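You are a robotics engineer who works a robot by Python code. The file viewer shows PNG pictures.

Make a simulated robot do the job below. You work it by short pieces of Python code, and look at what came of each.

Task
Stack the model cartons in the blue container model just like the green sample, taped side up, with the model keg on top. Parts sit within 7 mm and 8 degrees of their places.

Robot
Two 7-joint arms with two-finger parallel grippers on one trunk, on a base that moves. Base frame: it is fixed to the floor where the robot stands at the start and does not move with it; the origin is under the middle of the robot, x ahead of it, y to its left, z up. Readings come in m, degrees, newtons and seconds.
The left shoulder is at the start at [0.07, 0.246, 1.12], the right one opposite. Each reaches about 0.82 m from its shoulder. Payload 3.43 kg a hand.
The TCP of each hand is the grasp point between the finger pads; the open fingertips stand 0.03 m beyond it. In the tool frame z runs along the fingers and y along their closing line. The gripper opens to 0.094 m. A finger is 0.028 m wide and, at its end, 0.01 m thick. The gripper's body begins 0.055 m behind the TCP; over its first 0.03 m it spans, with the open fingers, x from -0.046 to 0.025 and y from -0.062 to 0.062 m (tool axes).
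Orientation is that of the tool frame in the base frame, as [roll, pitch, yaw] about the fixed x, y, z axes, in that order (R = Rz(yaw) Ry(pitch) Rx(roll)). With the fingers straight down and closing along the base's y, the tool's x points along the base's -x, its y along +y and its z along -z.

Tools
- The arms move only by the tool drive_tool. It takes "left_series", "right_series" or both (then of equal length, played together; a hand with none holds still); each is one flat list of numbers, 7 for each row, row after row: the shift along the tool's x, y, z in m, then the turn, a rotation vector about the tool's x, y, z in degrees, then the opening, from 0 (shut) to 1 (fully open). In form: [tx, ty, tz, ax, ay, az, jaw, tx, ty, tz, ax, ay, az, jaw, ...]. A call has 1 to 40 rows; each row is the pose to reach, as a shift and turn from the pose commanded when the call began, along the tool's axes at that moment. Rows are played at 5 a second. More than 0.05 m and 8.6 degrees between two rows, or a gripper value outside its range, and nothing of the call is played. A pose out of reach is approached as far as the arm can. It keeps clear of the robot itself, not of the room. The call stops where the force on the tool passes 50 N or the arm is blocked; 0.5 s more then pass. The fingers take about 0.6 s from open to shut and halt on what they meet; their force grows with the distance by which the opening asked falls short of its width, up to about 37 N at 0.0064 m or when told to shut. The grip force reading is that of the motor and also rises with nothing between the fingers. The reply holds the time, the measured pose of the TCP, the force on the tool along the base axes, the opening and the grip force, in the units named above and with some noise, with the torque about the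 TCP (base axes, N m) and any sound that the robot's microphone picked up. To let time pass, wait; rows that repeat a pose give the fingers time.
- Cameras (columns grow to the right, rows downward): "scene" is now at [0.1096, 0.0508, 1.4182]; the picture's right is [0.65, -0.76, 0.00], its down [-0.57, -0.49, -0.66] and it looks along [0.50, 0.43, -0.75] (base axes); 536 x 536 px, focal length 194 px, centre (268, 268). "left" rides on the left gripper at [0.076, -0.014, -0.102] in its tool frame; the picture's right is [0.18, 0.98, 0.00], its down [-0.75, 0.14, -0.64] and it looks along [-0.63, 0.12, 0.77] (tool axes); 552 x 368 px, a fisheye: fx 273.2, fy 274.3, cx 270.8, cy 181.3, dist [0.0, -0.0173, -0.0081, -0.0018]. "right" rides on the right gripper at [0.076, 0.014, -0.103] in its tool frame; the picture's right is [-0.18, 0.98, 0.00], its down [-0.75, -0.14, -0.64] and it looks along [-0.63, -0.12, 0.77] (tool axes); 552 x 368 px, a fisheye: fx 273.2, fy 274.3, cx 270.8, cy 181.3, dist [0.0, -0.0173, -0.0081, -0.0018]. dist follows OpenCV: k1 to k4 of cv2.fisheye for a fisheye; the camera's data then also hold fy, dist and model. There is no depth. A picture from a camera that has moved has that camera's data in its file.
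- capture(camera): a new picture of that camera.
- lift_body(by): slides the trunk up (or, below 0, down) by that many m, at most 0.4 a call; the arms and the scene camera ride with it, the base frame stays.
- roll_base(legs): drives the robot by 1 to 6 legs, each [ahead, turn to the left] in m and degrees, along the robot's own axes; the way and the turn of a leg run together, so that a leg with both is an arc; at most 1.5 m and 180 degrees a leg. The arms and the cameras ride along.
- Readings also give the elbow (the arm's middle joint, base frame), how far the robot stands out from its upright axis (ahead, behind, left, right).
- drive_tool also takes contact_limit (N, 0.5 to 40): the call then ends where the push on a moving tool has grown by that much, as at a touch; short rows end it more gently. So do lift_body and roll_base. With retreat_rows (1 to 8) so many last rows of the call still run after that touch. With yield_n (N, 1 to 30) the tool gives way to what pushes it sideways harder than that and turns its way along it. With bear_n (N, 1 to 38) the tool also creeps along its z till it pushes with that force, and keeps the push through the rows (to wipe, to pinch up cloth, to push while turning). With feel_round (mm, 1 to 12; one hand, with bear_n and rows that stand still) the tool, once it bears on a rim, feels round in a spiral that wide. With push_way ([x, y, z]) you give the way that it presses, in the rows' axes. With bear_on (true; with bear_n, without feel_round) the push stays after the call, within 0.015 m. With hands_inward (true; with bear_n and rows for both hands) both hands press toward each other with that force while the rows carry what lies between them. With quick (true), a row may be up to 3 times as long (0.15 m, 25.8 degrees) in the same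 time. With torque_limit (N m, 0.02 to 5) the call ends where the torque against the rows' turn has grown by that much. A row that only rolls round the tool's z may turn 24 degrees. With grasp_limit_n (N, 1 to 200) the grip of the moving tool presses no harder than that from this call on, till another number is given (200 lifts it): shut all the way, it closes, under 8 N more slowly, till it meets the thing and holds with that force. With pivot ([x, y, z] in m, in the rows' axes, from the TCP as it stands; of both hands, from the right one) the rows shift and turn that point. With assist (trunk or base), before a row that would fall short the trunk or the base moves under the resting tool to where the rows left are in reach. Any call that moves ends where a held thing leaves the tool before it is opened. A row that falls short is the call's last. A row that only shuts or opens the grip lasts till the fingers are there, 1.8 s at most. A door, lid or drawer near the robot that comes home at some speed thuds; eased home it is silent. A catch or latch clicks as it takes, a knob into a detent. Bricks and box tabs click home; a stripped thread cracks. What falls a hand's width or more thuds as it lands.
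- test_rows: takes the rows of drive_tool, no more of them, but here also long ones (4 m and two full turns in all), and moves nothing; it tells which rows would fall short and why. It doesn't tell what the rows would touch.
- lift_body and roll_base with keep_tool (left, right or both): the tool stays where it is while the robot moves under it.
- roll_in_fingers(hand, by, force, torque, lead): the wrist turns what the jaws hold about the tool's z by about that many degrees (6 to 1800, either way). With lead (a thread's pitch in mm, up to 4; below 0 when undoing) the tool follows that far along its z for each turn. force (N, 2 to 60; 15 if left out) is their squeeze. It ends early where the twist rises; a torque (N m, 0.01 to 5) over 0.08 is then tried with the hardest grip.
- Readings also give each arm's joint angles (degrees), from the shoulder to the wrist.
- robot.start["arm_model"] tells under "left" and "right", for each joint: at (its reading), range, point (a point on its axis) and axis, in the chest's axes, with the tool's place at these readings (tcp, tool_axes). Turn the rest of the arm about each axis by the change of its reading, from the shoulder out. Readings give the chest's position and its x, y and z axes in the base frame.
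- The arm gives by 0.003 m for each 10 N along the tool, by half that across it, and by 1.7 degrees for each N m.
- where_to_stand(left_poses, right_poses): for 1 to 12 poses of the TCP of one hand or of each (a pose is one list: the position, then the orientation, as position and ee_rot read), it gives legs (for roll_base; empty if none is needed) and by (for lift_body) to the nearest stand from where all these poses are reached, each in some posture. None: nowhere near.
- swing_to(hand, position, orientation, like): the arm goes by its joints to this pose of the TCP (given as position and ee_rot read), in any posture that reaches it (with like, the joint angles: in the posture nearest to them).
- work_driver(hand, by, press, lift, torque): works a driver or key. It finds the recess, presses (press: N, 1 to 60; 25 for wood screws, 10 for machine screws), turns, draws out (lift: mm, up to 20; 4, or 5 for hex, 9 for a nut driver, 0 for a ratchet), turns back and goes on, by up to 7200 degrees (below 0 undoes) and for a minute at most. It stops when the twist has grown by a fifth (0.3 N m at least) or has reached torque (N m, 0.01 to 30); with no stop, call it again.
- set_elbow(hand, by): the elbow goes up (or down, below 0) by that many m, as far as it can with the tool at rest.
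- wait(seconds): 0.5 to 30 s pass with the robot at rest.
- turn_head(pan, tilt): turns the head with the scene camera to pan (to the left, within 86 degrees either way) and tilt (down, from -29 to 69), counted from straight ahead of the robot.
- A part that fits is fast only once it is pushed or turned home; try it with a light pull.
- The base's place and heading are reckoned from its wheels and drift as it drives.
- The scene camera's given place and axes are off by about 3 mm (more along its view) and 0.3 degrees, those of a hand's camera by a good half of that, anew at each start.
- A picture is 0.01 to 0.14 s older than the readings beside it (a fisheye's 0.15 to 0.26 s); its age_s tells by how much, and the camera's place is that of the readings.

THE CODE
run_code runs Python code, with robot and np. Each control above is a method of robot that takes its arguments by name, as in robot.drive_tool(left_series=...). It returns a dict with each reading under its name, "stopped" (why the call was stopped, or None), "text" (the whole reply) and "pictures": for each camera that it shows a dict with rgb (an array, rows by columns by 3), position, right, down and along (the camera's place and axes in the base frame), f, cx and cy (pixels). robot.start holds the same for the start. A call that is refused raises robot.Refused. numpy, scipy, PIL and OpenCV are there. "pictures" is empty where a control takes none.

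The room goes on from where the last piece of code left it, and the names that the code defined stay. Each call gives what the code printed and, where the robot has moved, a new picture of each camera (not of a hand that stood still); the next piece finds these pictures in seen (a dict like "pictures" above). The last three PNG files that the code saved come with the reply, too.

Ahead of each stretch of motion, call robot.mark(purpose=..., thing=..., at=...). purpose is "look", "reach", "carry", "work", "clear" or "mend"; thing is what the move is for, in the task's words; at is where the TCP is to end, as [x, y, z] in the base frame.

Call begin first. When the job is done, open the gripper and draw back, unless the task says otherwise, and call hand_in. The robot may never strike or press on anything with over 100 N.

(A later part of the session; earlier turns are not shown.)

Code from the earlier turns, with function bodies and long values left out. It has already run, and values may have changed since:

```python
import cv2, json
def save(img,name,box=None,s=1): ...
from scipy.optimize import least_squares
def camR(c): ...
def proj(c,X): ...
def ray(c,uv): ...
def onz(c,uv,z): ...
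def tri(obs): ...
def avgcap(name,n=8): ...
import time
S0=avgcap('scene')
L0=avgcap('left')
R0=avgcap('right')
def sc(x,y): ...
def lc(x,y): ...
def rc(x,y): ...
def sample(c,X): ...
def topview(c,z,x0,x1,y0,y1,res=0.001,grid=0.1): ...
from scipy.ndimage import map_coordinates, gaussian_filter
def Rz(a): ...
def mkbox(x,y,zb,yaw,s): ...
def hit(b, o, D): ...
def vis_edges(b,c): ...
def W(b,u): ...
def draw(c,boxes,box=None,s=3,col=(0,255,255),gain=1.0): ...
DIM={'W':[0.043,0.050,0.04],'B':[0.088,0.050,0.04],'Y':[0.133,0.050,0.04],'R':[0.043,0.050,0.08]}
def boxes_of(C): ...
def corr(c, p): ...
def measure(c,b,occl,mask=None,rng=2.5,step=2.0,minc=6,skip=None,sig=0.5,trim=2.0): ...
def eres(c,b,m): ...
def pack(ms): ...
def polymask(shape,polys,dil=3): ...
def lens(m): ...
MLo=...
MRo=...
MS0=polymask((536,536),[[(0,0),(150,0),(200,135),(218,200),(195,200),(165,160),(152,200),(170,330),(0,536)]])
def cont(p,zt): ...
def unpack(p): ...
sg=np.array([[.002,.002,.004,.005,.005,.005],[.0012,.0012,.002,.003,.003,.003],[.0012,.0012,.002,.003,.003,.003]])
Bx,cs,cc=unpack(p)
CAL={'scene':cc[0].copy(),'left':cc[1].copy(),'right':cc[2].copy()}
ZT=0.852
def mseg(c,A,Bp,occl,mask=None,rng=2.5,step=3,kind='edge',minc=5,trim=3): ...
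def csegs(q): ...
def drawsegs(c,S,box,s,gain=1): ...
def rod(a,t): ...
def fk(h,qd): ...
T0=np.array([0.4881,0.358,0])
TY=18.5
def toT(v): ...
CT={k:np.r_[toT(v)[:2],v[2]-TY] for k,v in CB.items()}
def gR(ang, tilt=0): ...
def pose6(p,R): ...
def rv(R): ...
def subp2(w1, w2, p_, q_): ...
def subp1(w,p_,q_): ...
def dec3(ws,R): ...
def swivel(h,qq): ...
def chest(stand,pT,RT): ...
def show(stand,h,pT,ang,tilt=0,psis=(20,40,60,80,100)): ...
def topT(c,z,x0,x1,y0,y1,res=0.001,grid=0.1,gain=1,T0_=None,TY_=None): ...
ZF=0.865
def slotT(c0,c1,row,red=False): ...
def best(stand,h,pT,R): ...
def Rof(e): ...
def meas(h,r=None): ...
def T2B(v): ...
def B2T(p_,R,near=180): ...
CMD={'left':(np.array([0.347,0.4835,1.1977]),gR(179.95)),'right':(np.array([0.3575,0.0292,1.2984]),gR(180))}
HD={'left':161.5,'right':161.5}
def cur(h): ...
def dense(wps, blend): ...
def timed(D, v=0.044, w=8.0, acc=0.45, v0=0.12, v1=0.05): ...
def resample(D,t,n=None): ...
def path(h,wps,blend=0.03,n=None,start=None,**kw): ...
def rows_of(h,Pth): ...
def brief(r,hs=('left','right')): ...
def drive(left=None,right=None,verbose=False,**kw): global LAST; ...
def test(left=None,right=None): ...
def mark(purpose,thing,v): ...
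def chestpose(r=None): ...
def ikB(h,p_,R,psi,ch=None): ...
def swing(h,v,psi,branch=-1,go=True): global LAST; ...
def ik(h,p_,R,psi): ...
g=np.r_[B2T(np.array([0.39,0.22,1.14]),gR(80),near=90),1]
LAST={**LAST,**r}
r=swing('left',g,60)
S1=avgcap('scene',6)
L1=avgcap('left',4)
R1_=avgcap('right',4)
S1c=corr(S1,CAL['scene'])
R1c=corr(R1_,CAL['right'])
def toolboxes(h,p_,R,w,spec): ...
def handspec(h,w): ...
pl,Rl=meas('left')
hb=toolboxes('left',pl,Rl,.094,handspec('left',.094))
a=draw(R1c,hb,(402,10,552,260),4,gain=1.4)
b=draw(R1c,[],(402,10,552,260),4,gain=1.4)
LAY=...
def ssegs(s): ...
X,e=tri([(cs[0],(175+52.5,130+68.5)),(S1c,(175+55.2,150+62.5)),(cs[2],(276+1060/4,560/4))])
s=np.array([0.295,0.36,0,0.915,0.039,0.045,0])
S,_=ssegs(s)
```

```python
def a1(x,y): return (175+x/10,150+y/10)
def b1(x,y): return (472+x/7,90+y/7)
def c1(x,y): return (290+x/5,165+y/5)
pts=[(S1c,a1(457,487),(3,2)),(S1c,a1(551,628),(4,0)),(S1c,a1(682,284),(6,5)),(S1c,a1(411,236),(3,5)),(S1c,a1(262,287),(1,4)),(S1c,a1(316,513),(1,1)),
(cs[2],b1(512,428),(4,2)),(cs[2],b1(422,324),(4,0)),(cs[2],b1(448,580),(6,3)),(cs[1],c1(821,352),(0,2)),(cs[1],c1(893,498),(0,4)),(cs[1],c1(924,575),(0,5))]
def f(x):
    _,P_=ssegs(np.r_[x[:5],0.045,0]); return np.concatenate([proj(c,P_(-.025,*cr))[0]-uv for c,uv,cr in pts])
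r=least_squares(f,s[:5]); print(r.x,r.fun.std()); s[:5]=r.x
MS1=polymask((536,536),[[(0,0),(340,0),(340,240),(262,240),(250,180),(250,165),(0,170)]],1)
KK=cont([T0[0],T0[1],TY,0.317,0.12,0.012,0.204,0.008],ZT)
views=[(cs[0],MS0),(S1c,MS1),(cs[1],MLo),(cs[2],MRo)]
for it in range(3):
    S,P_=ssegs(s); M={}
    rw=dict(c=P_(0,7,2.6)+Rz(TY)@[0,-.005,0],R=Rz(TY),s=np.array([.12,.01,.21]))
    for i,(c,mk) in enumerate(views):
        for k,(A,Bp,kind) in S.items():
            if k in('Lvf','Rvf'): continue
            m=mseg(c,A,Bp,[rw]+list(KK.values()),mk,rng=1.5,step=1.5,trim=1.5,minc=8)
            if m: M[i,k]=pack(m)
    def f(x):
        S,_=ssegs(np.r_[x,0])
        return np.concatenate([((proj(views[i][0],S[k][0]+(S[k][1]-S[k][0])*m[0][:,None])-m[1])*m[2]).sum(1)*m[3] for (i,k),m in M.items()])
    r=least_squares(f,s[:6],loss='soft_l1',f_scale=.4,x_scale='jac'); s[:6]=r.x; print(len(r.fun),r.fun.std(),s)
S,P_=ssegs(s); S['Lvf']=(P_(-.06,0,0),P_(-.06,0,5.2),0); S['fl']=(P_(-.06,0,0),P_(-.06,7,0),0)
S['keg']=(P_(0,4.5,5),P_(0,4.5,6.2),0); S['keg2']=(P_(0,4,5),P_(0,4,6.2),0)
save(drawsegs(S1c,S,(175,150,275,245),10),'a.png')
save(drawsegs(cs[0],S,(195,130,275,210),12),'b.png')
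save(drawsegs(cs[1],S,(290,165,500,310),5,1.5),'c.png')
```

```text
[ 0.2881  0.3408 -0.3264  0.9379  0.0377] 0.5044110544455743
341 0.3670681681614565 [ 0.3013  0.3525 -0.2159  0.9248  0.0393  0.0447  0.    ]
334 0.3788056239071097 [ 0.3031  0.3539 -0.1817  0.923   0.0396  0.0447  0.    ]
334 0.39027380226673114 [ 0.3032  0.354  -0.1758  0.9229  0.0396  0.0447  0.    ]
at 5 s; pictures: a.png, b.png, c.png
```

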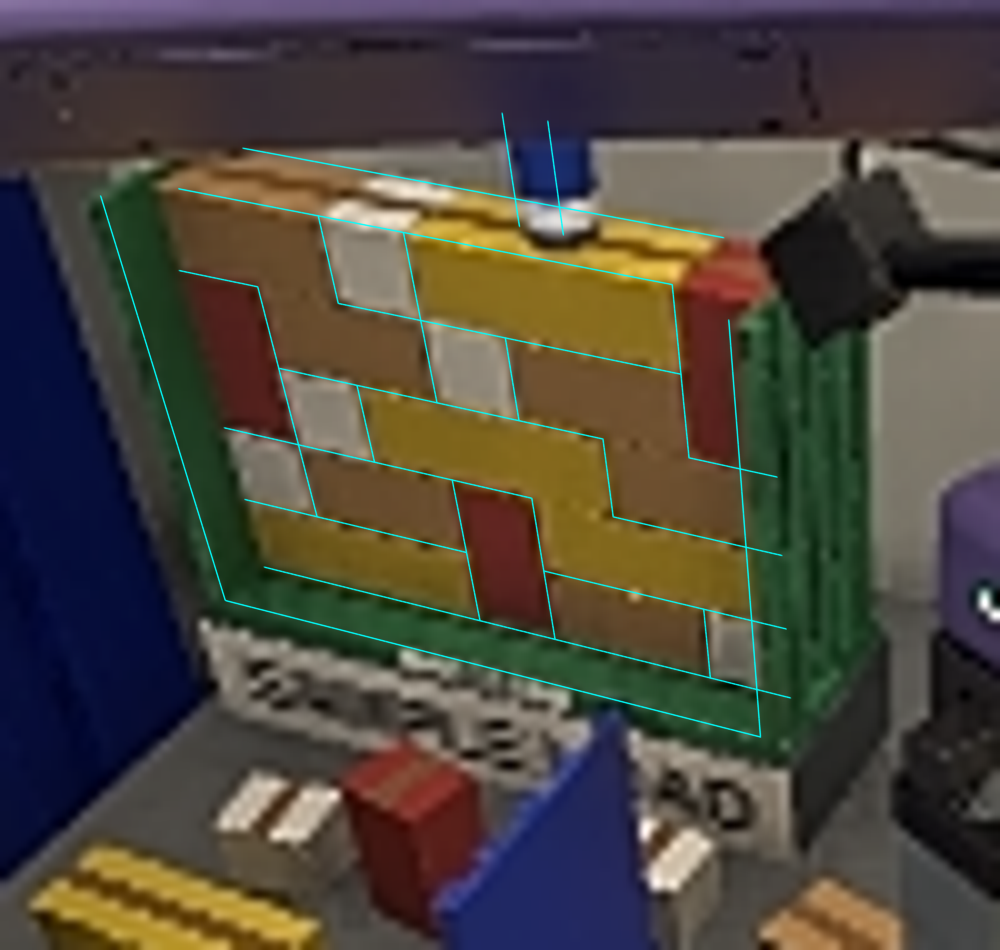

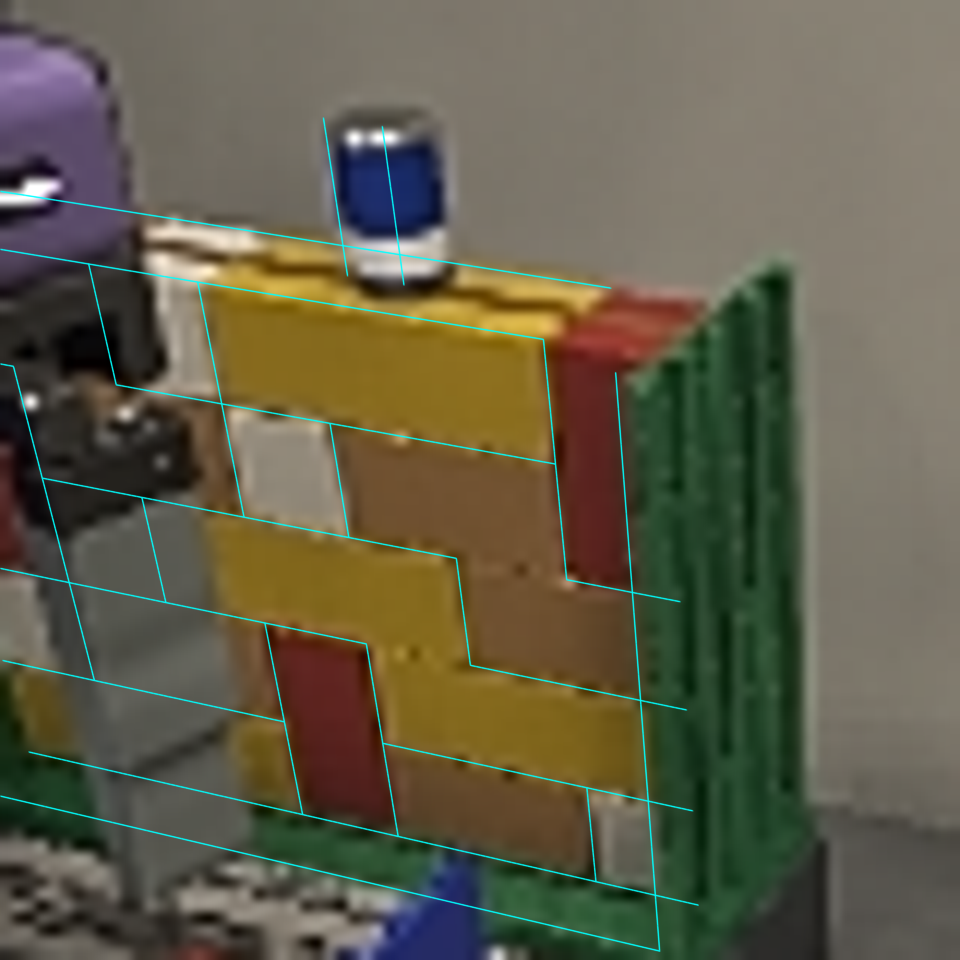

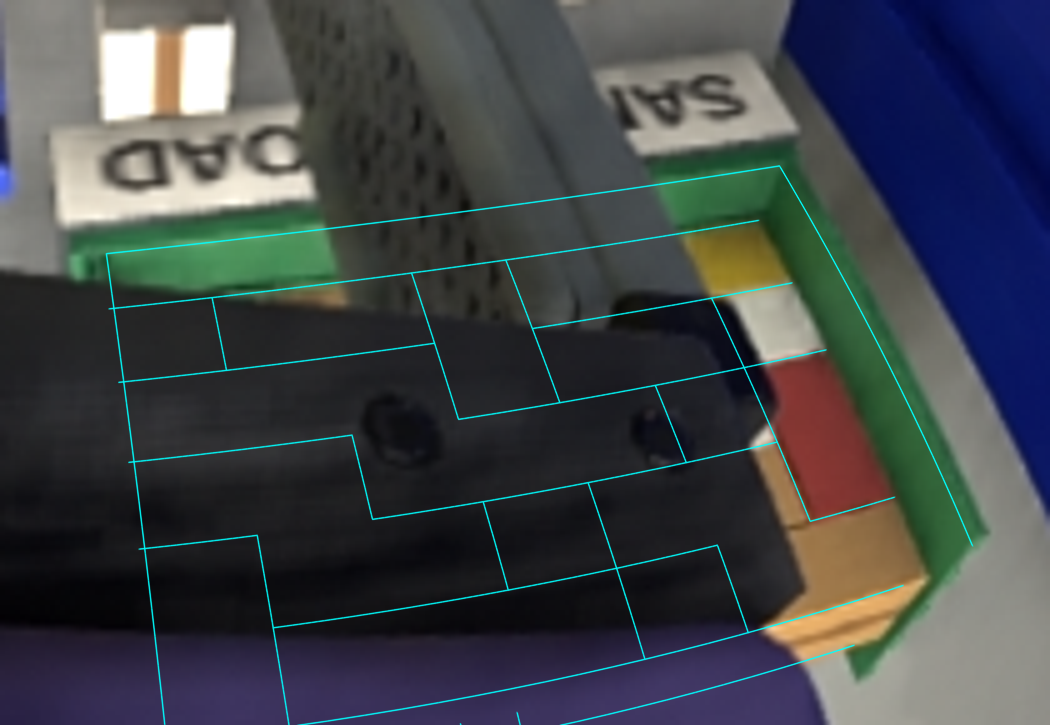

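```python
def sideT(c,l,d0,d1,z0,z1,res=0.002):
    ds=np.arange(d0,d1,res); zs=np.arange(z1,z0,-res)
    X=np.stack(np.broadcast_arrays(ds[None,:],l,zs[:,None]),-1)@Rz(TY).T+T0
    return sample(c,X)
# lower edge of the curtain, in both pictures
save(np.hstack([(S0['rgb'][340:520,0:140]*2).clip(0,255),(S1['rgb'][340:520,0:140]*2).clip(0,255)]),'a.png',None,4.5)
save(np.hstack([sideT(S1c,0.62,-0.8,0.6,0,2.0)*1.7,sideT(cs[1],0.62,-0.8,0.6,0,2.0)*1.7]).clip(0,255),'b.png')
print('table back edge',[Rz(-TY)@(x-T0) for x in onz(S1c,[(300,208),(400,239)],ZT)])
for uv in[(108,0),(160,110)]:
    d=Rz(-TY)@ray(S1c,uv)[0]; o=Rz(-TY)@(S1c['position']-T0); print([np.round(o+d*(dd-o[0])/d[0],3) for dd in(0.35,0.4,0.45,0.5)])
```

```text
table back edge [array([0.5826, 0.037 , 0.852 ]), array([ 0.499 , -0.5121,  0.852 ])]
[array([0.35 , 0.72 , 1.592]), array([0.4  , 0.775, 1.598]), array([0.45 , 0.831, 1.604]), array([0.5  , 0.886, 1.61 ])]
[array([0.35 , 0.652, 1.313]), array([0.4  , 0.703, 1.301]), array([0.45 , 0.754, 1.29 ]), array([0.5  , 0.805, 1.278])]
at 5 s; pictures: a.png, b.png
```

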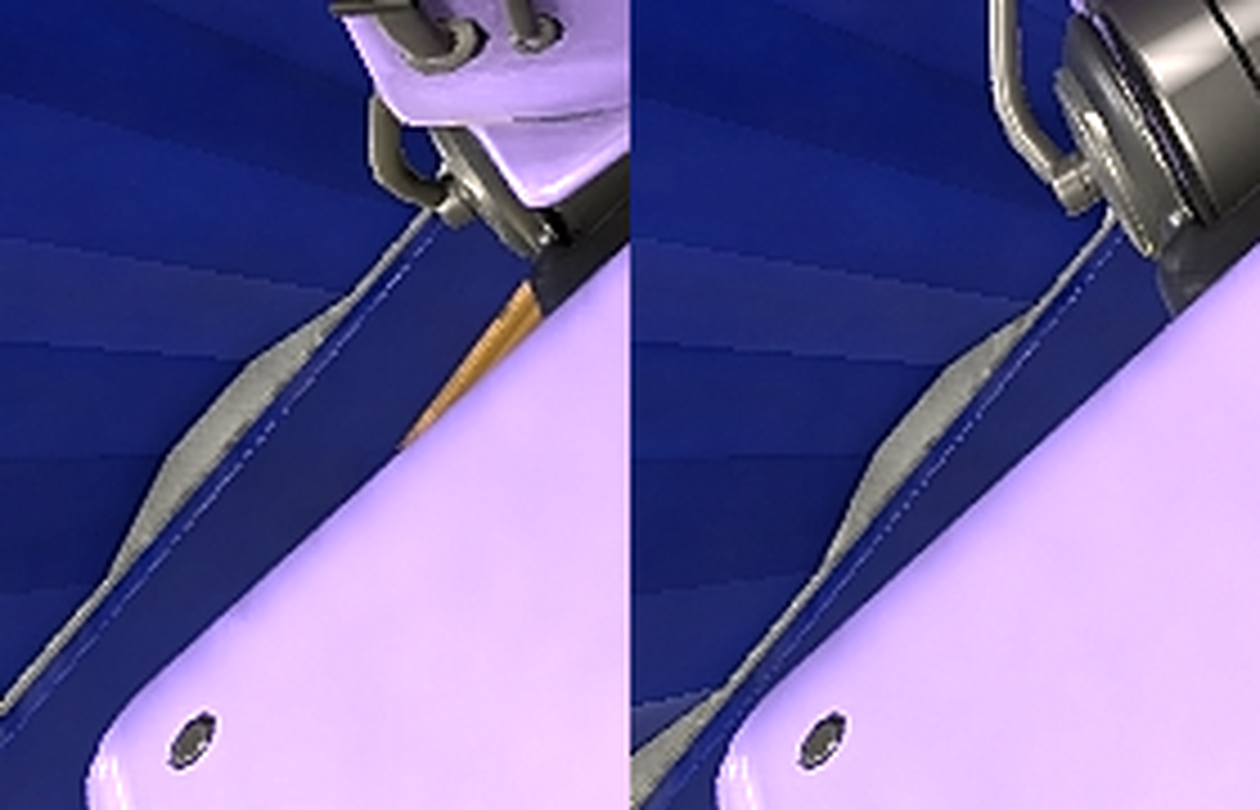

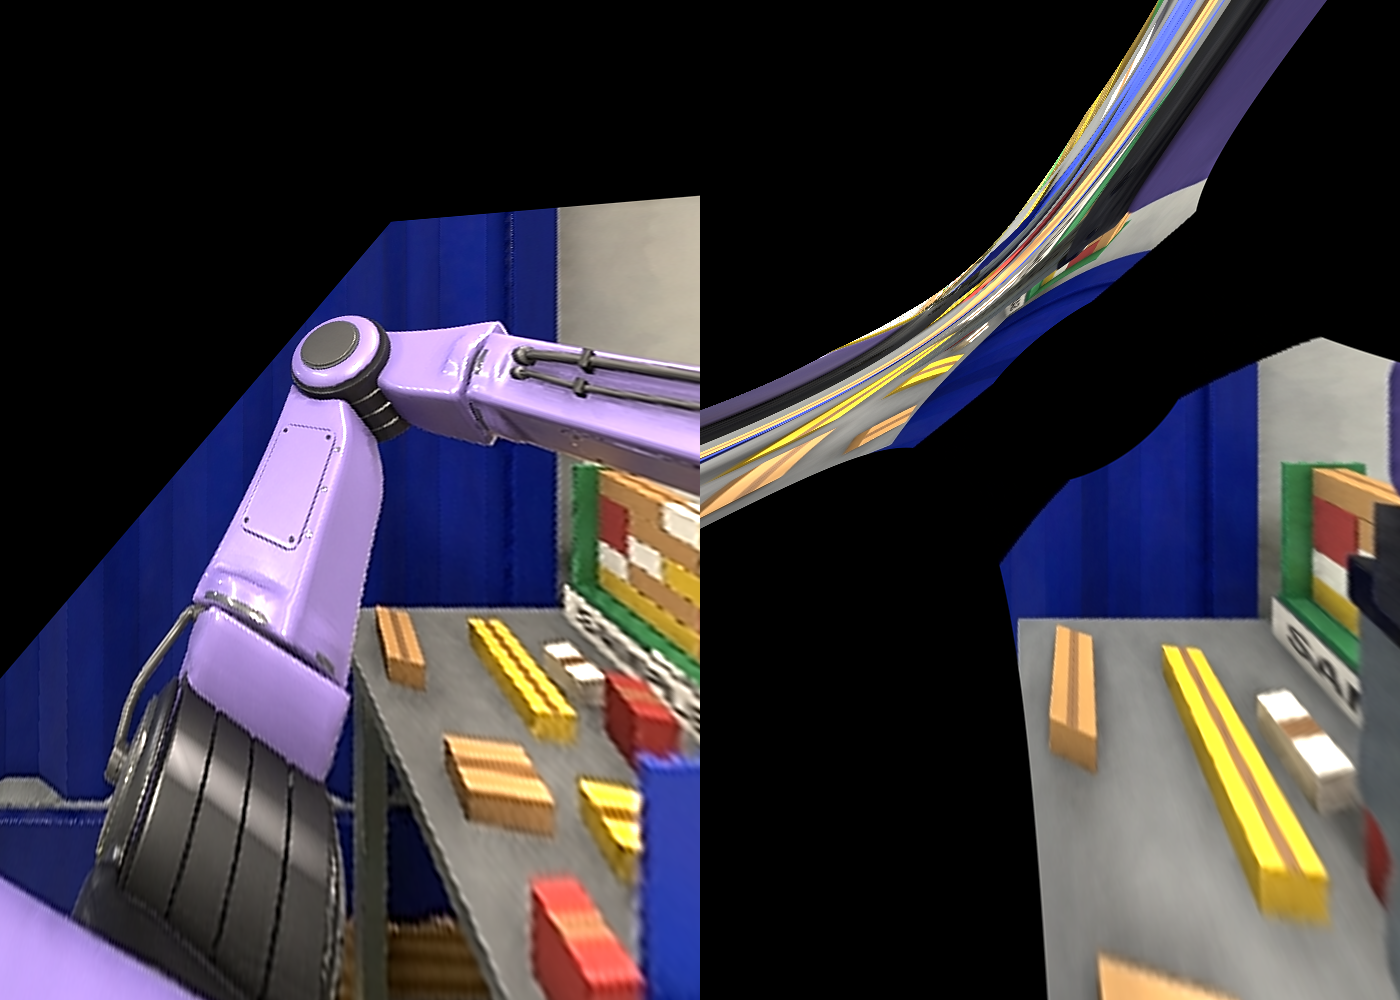

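```python
b0=toT(LAST['robot x, y, heading'])[:2]; tgt=np.array([-0.42,-0.04]); dv=tgt-b0; a=np.degrees(np.arctan2(dv[1],dv[0]))
legs=[[0,float(a+TY)],[float(np.linalg.norm(dv)),0],[0,float(6-a)]]; print(legs)
mark('reach','model cartons',[-0.055,0.22,1.22])
r=robot.roll_base(legs=legs); LAST={**LAST,**r}; print(r['text'])
mark('look','blue container model',[-0.055,0.22,1.22])
r=robot.turn_head(pan=0,tilt=45); LAST={**LAST,**r}; print(r['head pan, tilt'])
for h in CMD: CMD[h]=meas(h); print(h,cur(h))
```

```text
[[0, 61.01960616074582], [0.21216525269255693, 0], [0, -36.51960616074582]]
time_s: 10.8
left_position: [0.3567, 0.556, 1.22]
left_ee_rot: [-180.0, 0.0, 105.5]
left_force: [-0.4, 0.6, 0.2]
left_ft_torque: [0.01, -0.01, 0.0]
left_width: 0.0938
left_finger_force: 0.1
left_joint angles: [160.5, 51.0, 47.6, 115.7, -11.3, -111.9, -14.5]
left_elbow: [0.0409, 0.6705, 1.3828]
right_position: [0.4091, 0.3706, 1.3785]
right_ee_rot: [-179.9, 0.0, -154.5]
right_force: [-0.6, -0.3, 0.1]
right_ft_torque: [0.0, -0.01, 0.0]
right_width: 0.094
right_finger_force: 0.1
right_joint angles: [153.6, 6.2, 73.9, 71.1, 103.1, 132.7, -164.7]
right_elbow: [0.3945, 0.0516, 1.4577]
trunk travel left (down, up): [-0.78, 0.06]
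robot x, y, heading: [0.0992, 0.1911, 25.4]
stands out: [0.454, 0.272, 0.537, 0.321]
chest position: [0.0981, 0.1903, 1.1998]
chest axes: [[0.9016, 0.4327, 0.0002], [-0.4327, 0.9016, -0.0006], [-0.0005, 0.0005, 1.0]]
head pan, tilt: [40.4, 48.9]
[0.0, 44.9]
left [-0.0614  0.2291  1.2199 87.1    -0.1     1.    ]
right [ -0.0692   0.0367   1.3782 187.       0.       1.    ]
at 12 s; pictures: scene, right, left
```

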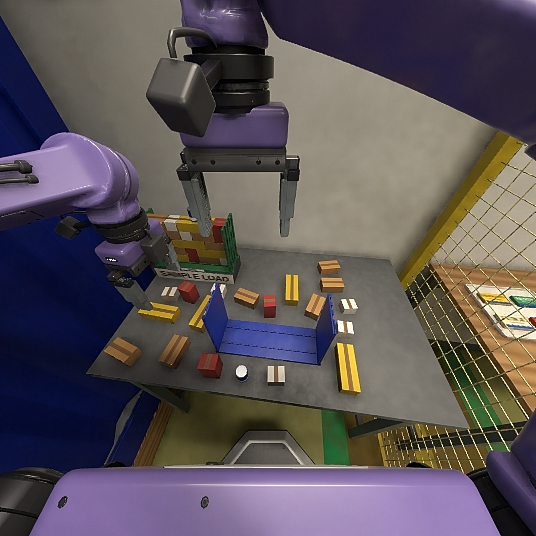

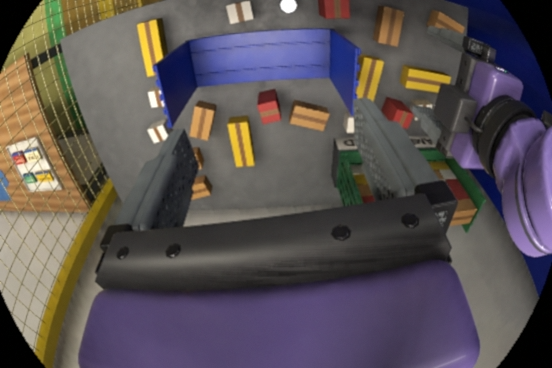

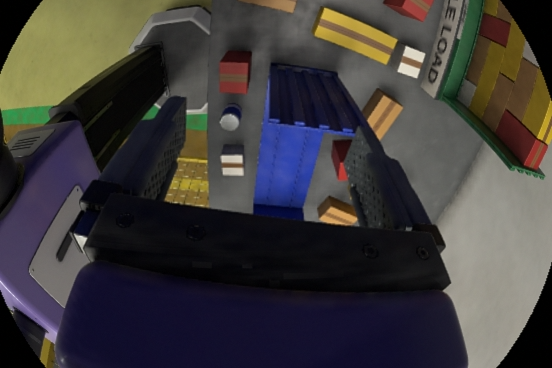

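```python
S2=avgcap('scene',6);L2=avgcap('left',5);R2_=avgcap('right',5)
def camT(c,stn):
    Rr=Rz(-stn[2]); c2=dict(c); c2['position']=Rr@(c['position']-[stn[0],stn[1],0])
    for k in('right','down','along'): c2[k]=Rr@c[k]
    return c2
def prep(c):
    if '_g' not in c: c['_g']=gaussian_filter(np.asarray(c['rgb'],float),(.5,.5,0))
    return c
STN=[np.array([T0[0],T0[1],TY]),np.array([T0[0],T0[1],TY])]
def bxT(): return {k:mkbox(v[0],v[1],ZT,v[2],DIM[k[0]]) for k,v in CT.items()}
DIM={'W':[0.0425,0.0496,0.0385],'B':[0.087,0.0496,0.0385],'Y':[0.1323,0.0496,0.0385],'R':[0.0425,0.0496,0.078]}
KT=cont([0,0,0,0.317,0.12,0.012,0.204,0.008],ZT)
a=draw(camT(corr(S2,CAL['scene']),STN[1]),list(bxT().values())+list(KT.values()),(90,250,380,410),4); save(a,'a.png')
a=draw(camT(corr(L2,CAL['left']),STN[1]),list(bxT().values())+list(KT.values()),(190,0,490,230),4); save(a,'b.png')
a=draw(camT(corr(R2_,CAL['right']),STN[1]),list(bxT().values())+list(KT.values()),(130,0,470,210),3.5); save(a,'c.png')
```

```text
at 12 s; pictures: a.png, b.png, c.png
```

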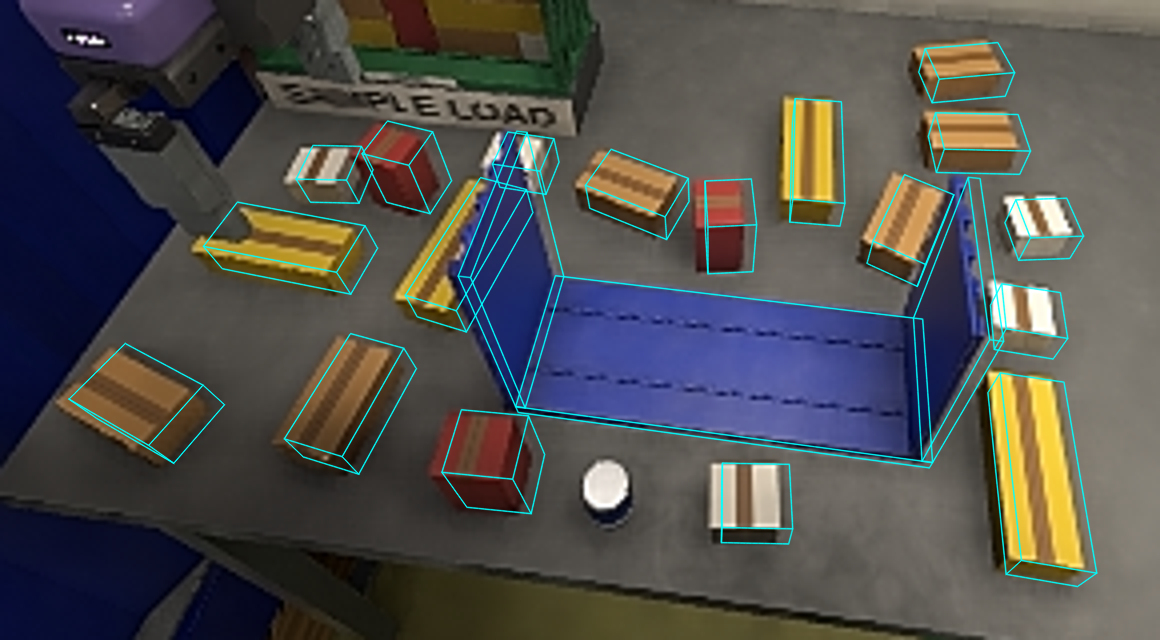

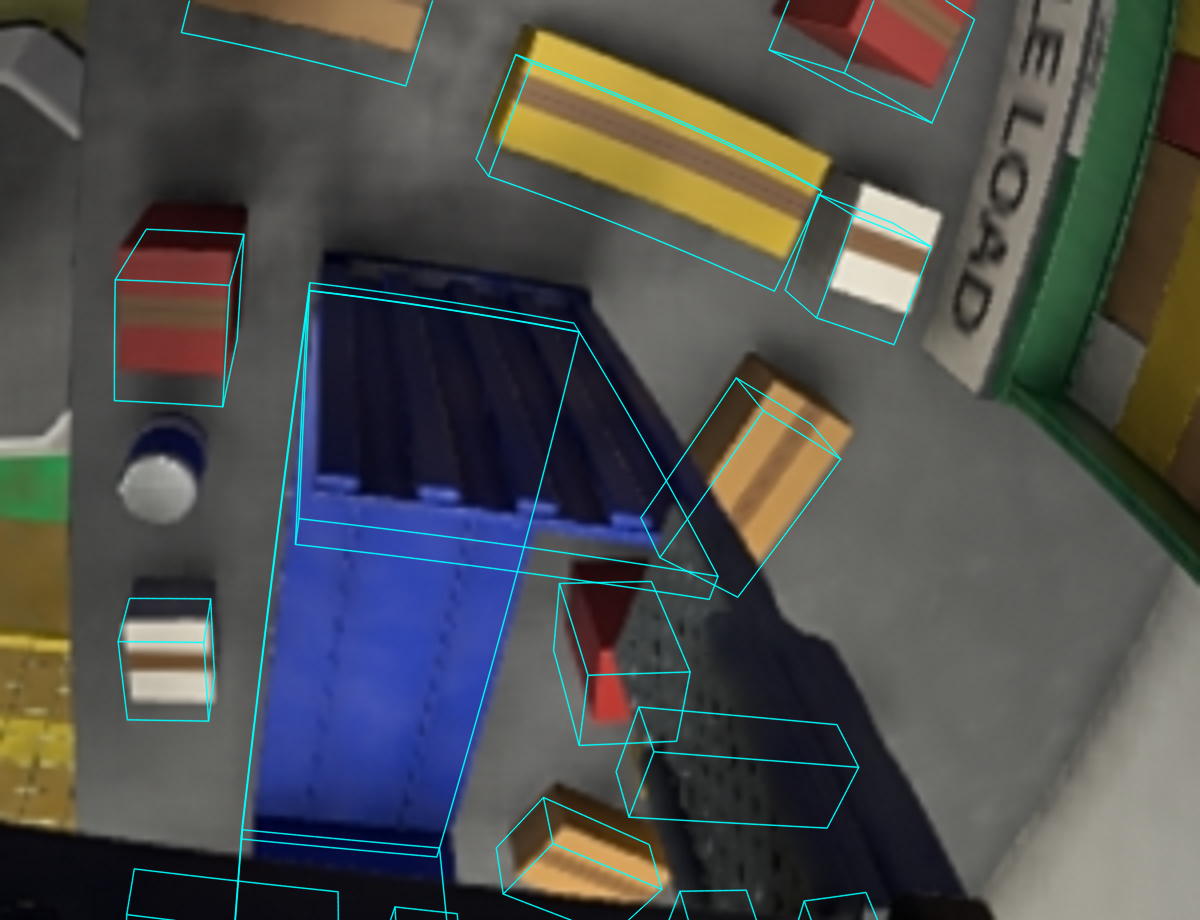

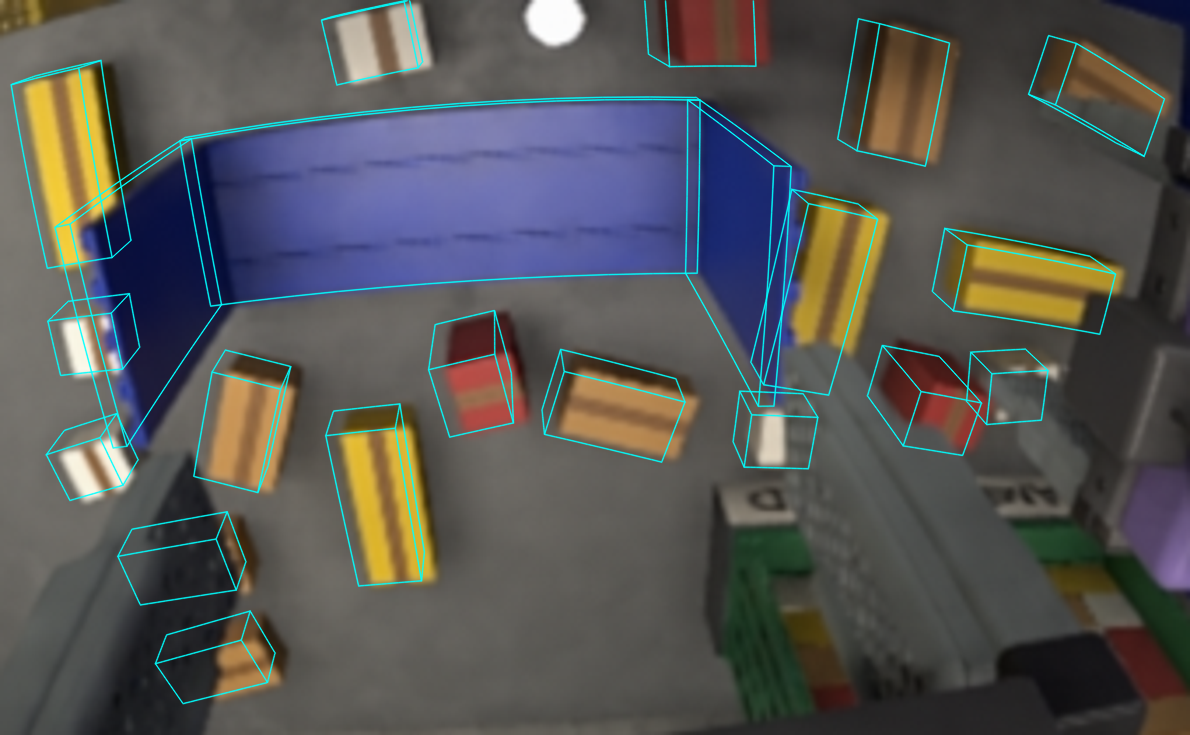

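```python
def handspec(h,w):
    sy=-1 if h=='left' else 1; o=[]
    for s in(1,-1):
        o+=[([-.014,s*w/2,-.0],[.014,s*(w/2+.011),.03]),([-.014,s*w/2,-.04],[.014,s*(w/2+.015),.0]),([-.016,s*(w/2-.002),-.062],[.016,s*(w/2+.016),-.036])]
    o+=[([-.023,-.052,-.066],[.023,.052,-.051]),([-.026,-.049,-.1],[.026,.049,-.062]),([-.046,-.02,-.1],[-.02,.02,-.055]),
        ([-.036,-.036,-.16],[.036,.036,-.1]),([.066,sy*.014-.017,-.13],[.104,sy*.014+.017,-.092]),([.03,sy*.01-.01,-.12],[.07,sy*.01+.01,-.1])]
    return o
def segbox(a,b,r_):
    x=(b-a)/np.linalg.norm(b-a); y=np.cross(x,[0.01,0.02,1]); y/=np.linalg.norm(y)
    return dict(c=(a+b)/2,R=np.stack([x,y,np.cross(x,y)],1),s=np.array([np.linalg.norm(b-a)+2*r_,2*r_,2*r_]))
def robot_boxes(st,own=None):
    out=[]; c,Rc=chestpose(st)
    for h in('left','right'):
        p_,R=meas(h,st); sp=handspec(h,st[h+'_width'])
        if h==own: out+=toolboxes(h,p_,R,0,sp[:8]); continue
        out+=toolboxes(h,p_,R,0,sp); _,_,pt,_=fk(h,st[h+'_joint angles']); pt=c+pt@Rc.T
        out+=[segbox(pt[3],pt[5],0.052),segbox(pt[1],pt[3],0.06)]
    return out
def boxmask(c,boxes,dil=2):
    H,Wd=c['rgb'].shape[:2]; yy,xx=np.mgrid[:H,:Wd]; D=ray(c,np.stack([xx.ravel()+.5,yy.ravel()+.5],1)); m=np.zeros(H*Wd,bool)
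    for b in boxes:
        if (abs((c['position']-b['c'])@b['R'])<b['s']/2).all(): continue
        m|=np.isfinite(hit(b,c['position'],D))
    m=cv2.dilate(m.reshape(H,Wd).astype(np.uint8),np.ones((2*dil+1,2*dil+1),np.uint8))>0
    return lens(m) if c.get('model')=='fisheye' else m
def mkview(c,name,st,stn):
    prep(c); return dict(cam=c,name=name,stn=stn,st=st,mask=boxmask(corr(c,CAL[name]),robot_boxes(st,name)))
V=[dict(cam=S0,name='scene',stn=0,mask=MS0),dict(cam=L0,name='left',stn=0,mask=MLo),dict(cam=R0,name='right',stn=0,mask=MRo),
   dict(cam=prep(S1),name='scene',stn=0,mask=polymask((536,536),[[(0,0),(340,0),(322,238),(286,240),(286,268),(264,268),(250,180),(250,165),(130,170),(170,330),(0,536)]],1)),dict(cam=prep(L1),name='left',stn=0,mask=MLo)]
V+=[mkview(S2,'scene',LAST,1),mkview(L2,'left',LAST,1),mkview(R2_,'right',LAST,1)]
def showmask(v):
    im=v['cam']['rgb'].copy(); e=cv2.morphologyEx(v['mask'].astype(np.uint8),cv2.MORPH_GRADIENT,np.ones((2,2),np.uint8))>0; im[e]=[0,255,255]; return im
save(np.vstack([showmask(V[6]),showmask(V[7])]),'a.png',None,1.5); save(showmask(V[5]),'b.png',None,1.5)
```

```text
at 12 s; pictures: a.png, b.png
```

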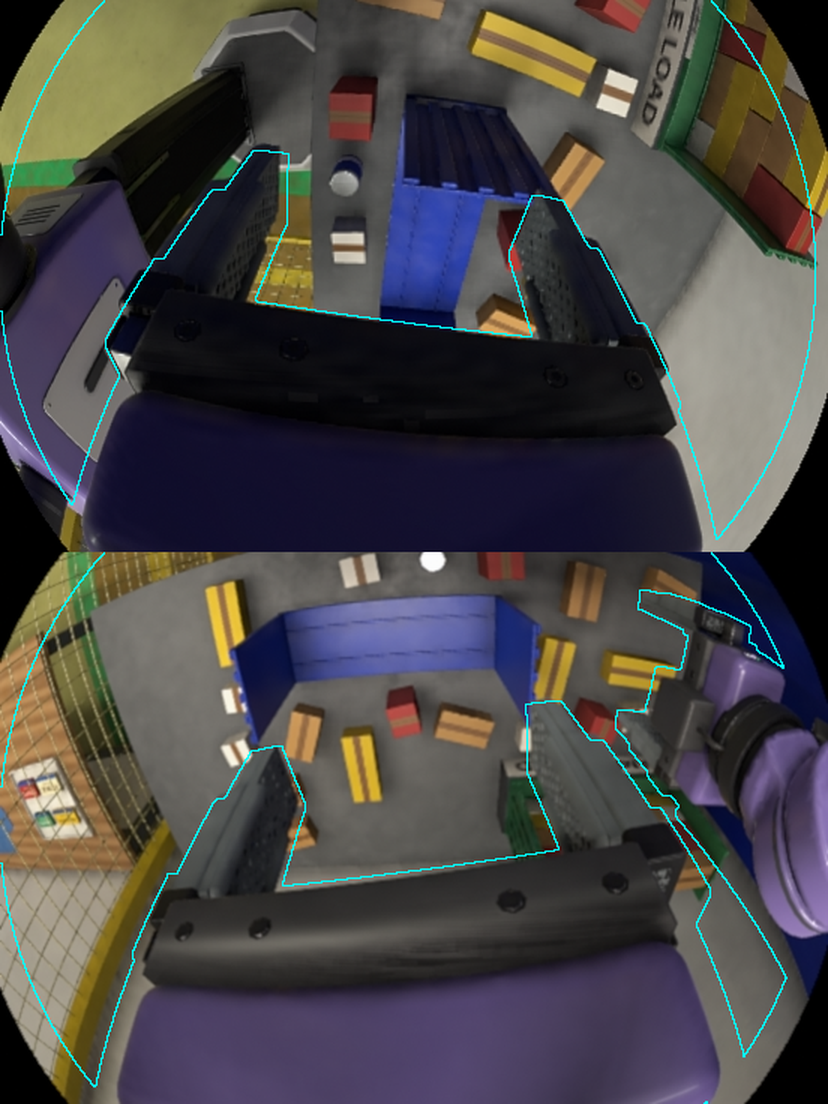

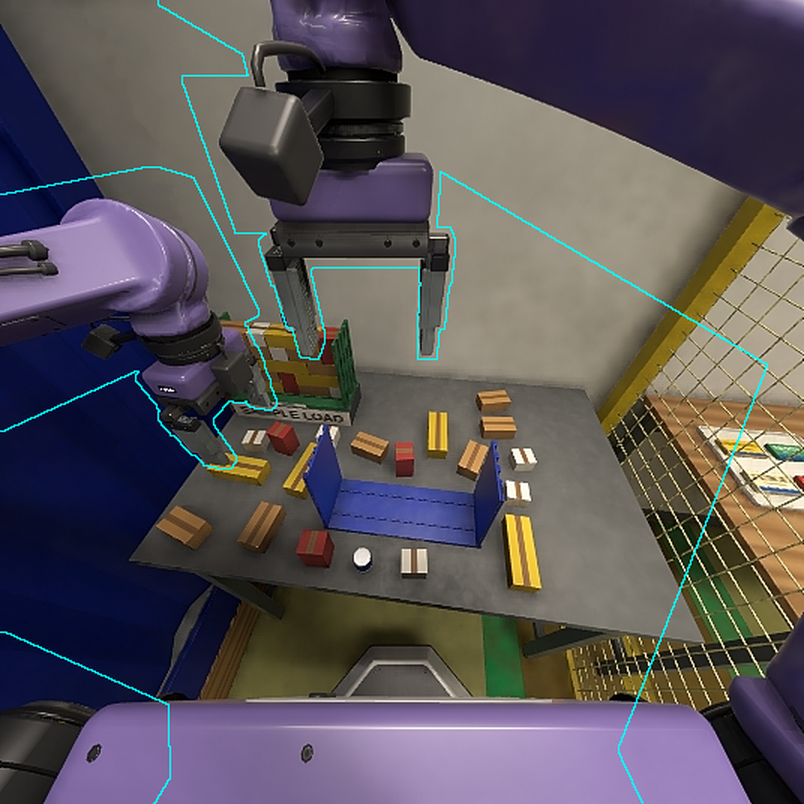

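```python
PAR={'g':np.array([ZT,0.0425,0.087,0.1323,0.0496,0.0385,0.078]),'k':np.array([0.316,0.12,0.864,1.068,0.056,0.12]),
     's0':STN[0].copy(),'s1':STN[1]+np.r_[(Rz(TY)@[0,0.009,0])[:2],0]}
PRI={'s0':(STN[0].copy(),np.array([.05,.05,3])),'s1':(STN[1].copy(),np.array([.05,.05,3]))}
for n,sgm in zip(('scene','left','right'),sg): PAR['c'+n]=CAL[n].copy(); PRI['c'+n]=(np.zeros(6),sgm)
for k in CT: PAR[k]=CT[k].copy()
for i,v in enumerate(V): v['id']='v%d'%i; v['objs']={k:(k,0) for k in CT}
def vprep(v):
    if v['id'] not in PAR: PAR[v['id']]=np.zeros(6); PRI[v['id']]=(np.zeros(6),np.array([.0003]*3+[.0007]*3))
def vcam(v,P=None):
    P=P or PAR; return camT(corr(v['cam'],P['c'+v['name']]+P[v['id']]),P['s%d'%v['stn']])
def dims(k,g): return {'W':[g[1],g[4],g[5]],'B':[g[2],g[4],g[5]],'Y':[g[3],g[4],g[5]],'R':[g[1],g[4],g[6]]}[k[0]]
def obox(pid,row,P=None):
    P=P or PAR; g=P['g']; x=P[pid]; zb=g[0] if row==0 else P['k'][2]+(row-1)*g[5]
    return mkbox(x[0],x[1],zb,x[2],dims(pid,g))
def ksegs(P=None): P=P or PAR; return csegs(np.r_[0,0,0,P['k']])
def kboxes(infl=0):
    Li,Dp,zf,zw,_,_=PAR['k']; K_=cont([0,0,0,Li,Dp,zf-PAR['g'][0],zw-zf,0.009],PAR['g'][0])
    return {n:dict(b,s=b['s']+infl) for n,b in K_.items()}
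def collect(v,rng=1.5,only=None):
    vprep(v); c=vcam(v); Bs={k:obox(*o) for k,o in v['objs'].items()}; Kb=kboxes(); extra=v.get('extra',[])
    occ=list(Bs.values())+[Kb['wl'],Kb['wr']]+extra; v['M']={}; v['MK']={}
    for k,b in Bs.items():
        if only and k not in only: continue
        m=measure(c,b,occ,v['mask'],rng=rng,step=2.5)
        if len(m)>2: v['M'][k]=pack(m)
    S=ksegs(); o=c['position']; h=PAR['k'][0]/2; ks=['line_f','line_b']
    if o[0]<0.05: ks+=['back']
    for n,s_ in(('L',1),('R',-1)):
        if (h-s_*o[1])>0.03:
            ks+=[n+'foot']
            if o[0]<0.04: ks+=[n+'vb']
            if o[2]>1.09: ks+=[n+'top']
    for k in ks:
        m=mseg(c,S[k][0],S[k][1],occ,v['mask'],kind=S[k][2],rng=rng,step=4,minc=4)
        if len(m)>2: v['MK'][k]=pack(m)
def blocks_of(v):
    out=[]; base=['c'+v['name'],v['id'],'s%d'%v['stn']]
    pids=[v['objs'][k][0] for k in v['M']]
    def f(P,v=v):
        c=vcam(v,P); S=ksegs(P); r_=[eres(c,obox(*v['objs'][k],P),m) for k,m in v['M'].items()]
        r_+=[((proj(c,S[k][0]+(S[k][1]-S[k][0])*m[0][:,None])-m[1])*m[2]).sum(1)*m[3] for k,m in v['MK'].items()]
        return np.concatenate(r_)*v.get('w',1)/0.6 if r_ else np.zeros(0)
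    return [(base+['g','k']+pids,f)]
STEP=lambda n,i:(1e-3 if (n[0] in 'sWBYR' and i==2) else 1e-6)
def solve(blocks,free=None,iters=2,cov=False):
    keys=[n for n in PAR if (free is None or n in free) and any(n in b[0] for b in blocks)]; off={}; N=0
    for n in keys: off[n]=N; N+=len(PAR[n])
    for it in range(iters):
        H=np.zeros((N,N)); gr=np.zeros(N); allr=[]
        for ns,f in blocks:
            r0=f(PAR)
            if len(r0)==0: continue
            cols=[];J=[]
            for n in dict.fromkeys(ns):
                if n not in off: continue
                for i in range(len(PAR[n])):
                    e=STEP(n,i); P=dict(PAR); P[n]=PAR[n].copy(); P[n][i]+=e; J.append((f(P)-r0)/e); cols.append(off[n]+i)
            if not cols: continue
            J=np.array(J).T; w=1/(1+(r0/0.8)**2); allr.append(r0)
            H[np.ix_(cols,cols)]+=J.T@(J*w[:,None]); gr[cols]+=J.T@(r0*w)
        for n in keys:
            sl=slice(off[n],off[n]+len(PAR[n])); idx=np.arange(sl.start,sl.stop)
            if n in PRI: H[idx,idx]+=1/PRI[n][1]**2; gr[sl]+=(PAR[n]-PRI[n][0])/PRI[n][1]**2
            H[idx,idx]+=np.array([1/(STEP(n,i)*1e4)**2 for i in range(len(idx))])
        dx=-np.linalg.solve(H,gr)
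        for n in keys: PAR[n]=PAR[n]+dx[off[n]:off[n]+len(PAR[n])]
    a=np.concatenate(allr); sd=np.sqrt(np.diag(np.linalg.inv(H)))
    return len(a),np.median(abs(a))*0.6,{n:sd[off[n]:off[n]+len(PAR[n])] for n in keys}
t=time.time()
for v in V[5:]: collect(v,3)
print(solve([b for v in V[5:] for b in blocks_of(v)],['s1'],3)[:2],PAR['s1'])
for rg in(2,1.5,1.5):
    for v in V: collect(v,rg)
    n,md,sd=solve([b for v in V for b in blocks_of(v)]); print(n,md,PAR['g'],PAR['k'],time.time()-t)
for k in PAR: print(k,PAR[k],sd.get(k))
```

```text
(1544, np.float64(0.3866118683987006)) [ 0.4856  0.3671 18.8856]
3565 0.1393739599559327 [0.8511 0.0424 0.0868 0.1323 0.0495 0.038  0.0776] [0.3159 0.1199 0.8627 1.0665 0.0561 0.12  ] 17.08661198616028
3816 0.1379586957047617 [0.8501 0.0425 0.0872 0.1326 0.0496 0.038  0.0777] [0.3162 0.1202 0.8613 1.0658 0.0561 0.1205] 30.17625379562378
3924 0.12888459332005597 [0.8495 0.0425 0.0874 0.1327 0.0496 0.0381 0.0778] [0.3166 0.1203 0.8609 1.0653 0.0562 0.1206] 43.628297567367554
g [0.8495 0.0425 0.0874 0.1327 0.0496 0.0381 0.0778] [0.0016 0.0002 0.0003 0.0004 0.0001 0.0002 0.0004]
k [0.3166 0.1203 0.8609 1.0653 0.0562 0.1206] [0.001  0.0005 0.0016 0.0014 0.0003 0.01  ]
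s0 [ 0.4937  0.359  18.3529] [0.0007 0.0006 0.107 ]
s1 [ 0.4891  0.3675 18.8714] [0.0008 0.0007 0.1064]
cscene [ 0.0014  0.0008  0.0037 -0.0004  0.0038 -0.0024] [0.0009 0.001  0.001  0.0011 0.0013 0.0012]
cleft [ 0.0008  0.0008  0.003  -0.0022 -0.0044 -0.0017] [0.0005 0.0007 0.0009 0.0009 0.0012 0.0013]
cright [ 0.0012  0.0008 -0.0003 -0.0002 -0.0049  0.0013] [0.0007 0.0008 0.001  0.0012 0.0013 0.0013]
W1 [-0.1101 -0.0331  6.413 ] [0.0004 0.0003 0.4201]
W2 [ 0.065  -0.2568 -2.5502] [0.0005 0.0007 0.899 ]
W3 [ 0.1643 -0.2869  9.8396] [0.0006 0.0008 0.8666]
W4 [ 0.1778  0.2286 -2.6842] [0.0006 0.0006 0.6582]
W5 [0.1385 0.4165 5.8694] [0.0008 0.001  1.0971]
Y1 [-0.0621 -0.2437 -1.5294] [0.0004 0.0006 0.1574]
Y2 [ 0.2213 -0.0687  1.3789] [0.0007 0.0004 0.2815]
Y3 [ 0.0704  0.2472 -9.4939] [0.0005 0.0006 0.1434]
Y4 [ 0.052   0.4162 85.9294] [0.0006 0.001  0.2057]
B1 [-0.0769  0.2946 -7.3992] [0.0005 0.0007 0.2488]
B2 [-0.0985  0.4583 73.9107] [0.0007 0.001  0.3637]
B3 [ 0.155   0.1073 72.7891] [0.0005 0.0004 0.3116]
B4 [  0.1484  -0.1612 -22.0308] [0.0005 0.0005 0.3371]
B5 [ 0.2663 -0.2371 95.3996] [0.0008 0.0008 0.5051]
B6 [  0.3726  -0.2347 103.9499] [0.0011 0.0009 0.744 ]
R1 [-0.113   0.1601  2.4467] [0.0004 0.0004 0.3664]
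R2 [  0.1145   0.0117 100.1035] [0.0004 0.0003 0.4176]
R3 [  0.14     0.3342 -13.4108] [0.0007 0.0008 0.7705]
v5 [-0.0001 -0.0001  0.0001  0.0003 -0.0005 -0.0002] [0.0003 0.0003 0.0003 0.0006 0.0006 0.0006]
v6 [ 0.      0.0001  0.0001  0.0001 -0.0003  0.0007] [0.0003 0.0003 0.0003 0.0006 0.0006 0.0006]
v7 [ 0.      0.     -0.0002  0.0002  0.0002 -0.0003] [0.0003 0.0003 0.0003 0.0006 0.0006 0.0006]
v0 [ 0.0001  0.     -0.0001 -0.0002  0.0003  0.0002] [0.0003 0.0003 0.0003 0.0005 0.0005 0.0006]
v1 [ 0.0001  0.     -0.0001  0.0002 -0.0005  0.0016] [0.0003 0.0003 0.0003 0.0006 0.0006 0.0006]
v2 [ 0.0001  0.      0.0002 -0.0002 -0.0004  0.0004] [0.0003 0.0003 0.0003 0.0006 0.0006 0.0006]
v3 [ 0.0001  0.     -0.     -0.0002  0.0002  0.    ] [0.0003 0.0003 0.0003 0.0005 0.0005 0.0006]
v4 [-0.0001 -0.0001  0.0001 -0.0004  0.0005 -0.0024] [0.0003 0.0003 0.0003 0.0006 0.0006 0.0006]
at 12 s; pictures: none, as the robot has not moved
```

```python
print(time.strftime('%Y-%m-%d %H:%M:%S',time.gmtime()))
def sync_frame(s):
    global T0,TY,ZT,ZF
    T0=np.array([PAR[s][0],PAR[s][1],0]); TY=PAR[s][2]
sync_frame('s1'); CURS=1
ZTOP=0.8880; HT=0.040; ZT=ZTOP-HT; ZF=0.861
OBJ={k:(k,0) for k in CT}
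KEG=None
c_,Rc_=chestpose(); print('chest T',Rz(-TY)@(c_-T0),np.degrees(np.arctan2(Rc_[1,0],Rc_[0,0]))-TY)
X,e=tri([(vcam(V[5]),(90+606/4,250+483/4)),(vcam(V[6]),(190+159/4,487/4)),(vcam(V[7]),(130+555/3.5,18/3.5)),(vcam(V[1]),(470/2.3,92/2.3)),(vcam(V[2]),(276+677/4,92/4))]); print('keg top',X,e); KEG=X
def fixed_boxes():
    K_=kboxes(); K_['wl']=dict(K_['wl'],c=K_['wl']['c']+[0,.0015,0],s=K_['wl']['s']+[.003,0,0]); K_['wr']=dict(K_['wr'],c=K_['wr']['c']-[0,.0015,0],s=K_['wr']['s']+[.003,0,0])
    K_['table']=mkbox(0.2,0,ZT-0.03,0,[0.74,1.09,0.03]); K_['sample']=mkbox(0.302,0.354,ZT,0,[0.135,0.35,0.28]); K_['skeg']=mkbox(0.302,0.31,1.12,0,[0.04,0.04,0.055])
    K_['curtain']=mkbox(-0.3,0.65,0,0,[2,0.1,2]); K_['fence']=mkbox(-0.3,-0.69,0,0,[2,0.1,2])
    if KEG is not None: K_['keg']=mkbox(KEG[0],KEG[1],KEG[2]-0.046,0,[.034,.034,.046])
    return K_
def sdf(b,X):
    q_=abs((X-b['c'])@b['R'])-b['s']/2; return np.linalg.norm(np.maximum(q_,0),axis=-1)+np.minimum(q_.max(-1),0)
def boxpts(a,b,st=0.008):
    a,b=np.minimum(a,b),np.maximum(a,b); ax=[np.linspace(a[i],b[i],max(2,int((b[i]-a[i])/st)+1)) for i in range(3)]
    G=np.stack(np.meshgrid(*ax,indexing='ij'),-1).reshape(-1,3); return G[((G==a)|(G==b)).any(1)]
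_HP={}
def handpts(h,w):
    key=(h,round(w,3))
    if key not in _HP:
        sp=handspec(h,w); _HP[key]=(np.vstack([boxpts(np.array(a),np.array(b),0.005) for a,b in sp[:6]]),np.vstack([boxpts(np.array(a),np.array(b)) for a,b in sp[6:]]))
    return _HP[key]
def chestT():
    c_,Rc_=chestpose(); return Rz(-TY)@(c_-T0),Rz(-TY)@Rc_
def ikT(h,v,psi,branch=-1,ch=None):
    c_,Rc_=ch or chestT(); s=[x for x in ik(h,Rc_.T@(np.asarray(v[:3])-c_),Rc_.T@gR(v[3],v[4]),psi) if np.sign(x[5])==branch]
    return s[0] if s else None
def armpts(h,qq,ch=None):
    c_,Rc_=ch or chestT(); _,_,pt,ax=fk(h,qq); pt=c_+pt@Rc_.T; a6=Rc_@ax[5]
    t=np.linspace(0,1,12)[:,None]; u=np.cross(a6,[.1,.2,1]); u/=np.linalg.norm(u); w_=np.cross(a6,u); th=np.linspace(0,2*np.pi,20)[:,None]
    X=np.vstack([pt[3]+(pt[5]-pt[3])*t,pt[1]+(pt[3]-pt[1])*t,pt[5]+0.034*(u*np.cos(th)+w_*np.sin(th))])
    return X,np.r_[np.linspace(.056,.044,12),np.full(12,.062),np.full(20,.026)]
def clear(h,Pth,held=None,ignore=(),psi=None,ch=None,qs=None,show=4):
    # least clearances (mm) along a path; held: (name, centre in tool, axes in tool)
    sc_={k:obox(*o) for k,o in OBJ.items() if k not in ignore and not(held and k==held[0])}; sc_.update({k:b for k,b in fixed_boxes().items() if k not in ignore})
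    res={}; Pth=np.array(Pth); 
    if psi is None: psi=swivel(h,LAST[h+'_joint angles'])
    Pd=Pth if len(Pth)<2 else resample(Pth,np.arange(len(Pth)),2*len(Pth)-2); bad=[]
    for i,v in enumerate(Pd):
        R=gR(v[3],v[4]); F,Bd=handpts(h,max(v[5]*0.094,0.05 if held else 0)); parts=[('finger',v[:3]+F@R.T,0),('body',v[:3]+Bd@R.T,0)]
        if held: s_=np.array(dims(held[0],PAR['g']))/2; parts.append(('held',v[:3]+(held[1]+boxpts(-s_,s_)@held[2].T)@R.T,0))
        qq=ikT(h,v,psi,ch=ch)
        if qq is None: bad.append(i/2)
        else: parts.append(('arm',)+armpts(h,qq,ch))
        for pn,X,rad in parts:
            for k,b in sc_.items():
                if pn!='arm' and sdf(b,v[:3])>0.22: continue
                d=(sdf(b,X)-rad).min()
                if d<res.get((pn,k),(9,))[0]: res[pn,k]=(d,i/2)
    o=sorted(res.items(),key=lambda x:x[1][0]-(0.02 if x[0][0]=='arm' else 0))
    print(' clear %s:'%h,', '.join('%s-%s %.1f@%.0f'%(a,b,d*1000,i) for (a,b),(d,i) in o[:show+3]),'| no IK at psi %.0f: %s'%(psi,bad) if bad else '')
    return res
for h in CMD: CMD[h]=meas(h); HD[h]=cur(h)[3]; print(h,cur(h))
gY=np.array([PAR['Y1'][0],PAR['Y1'][1]-0.01,1.13,358.5,10,1])
for ps in(30,45,60): print(ps,ikT('right',gY,ps))
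r=swing('right',gY,45,go=False)
```

```text
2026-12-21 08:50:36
chest T [-0.4249 -0.0434  1.1998] 6.786532760721279
keg top [-0.1181  0.0671  0.8953] [array([-0.1,  0.5]), array([0.2, 0.2]), array([-0.2,  0. ]), array([0.3, 0.1]), array([0.2, 0.4])]
left [-0.0639  0.2209  1.2199 86.7286 -0.1     1.    ]
right [ -0.073    0.0285   1.3782 186.6286   0.       1.    ]
30 None
45 None
60 None
Traceback (most recent call last):
  File "code25", line 62, in <module>
    r=swing('right',gY,45,go=False)
  File "code13", line 8, in swing
    p_,R=T2B(v); sol=[x for x in ikB(h,p_,R,psi) if np.sign(x[5])==branch]; q1=sol[0]; q0=np.array(LAST[h+'_joint angles']); c,Rc=chestpose()
                                                                               ~~~^^^
IndexError: list index out of range
at 12 s; pictures: none, as the robot has not moved
```

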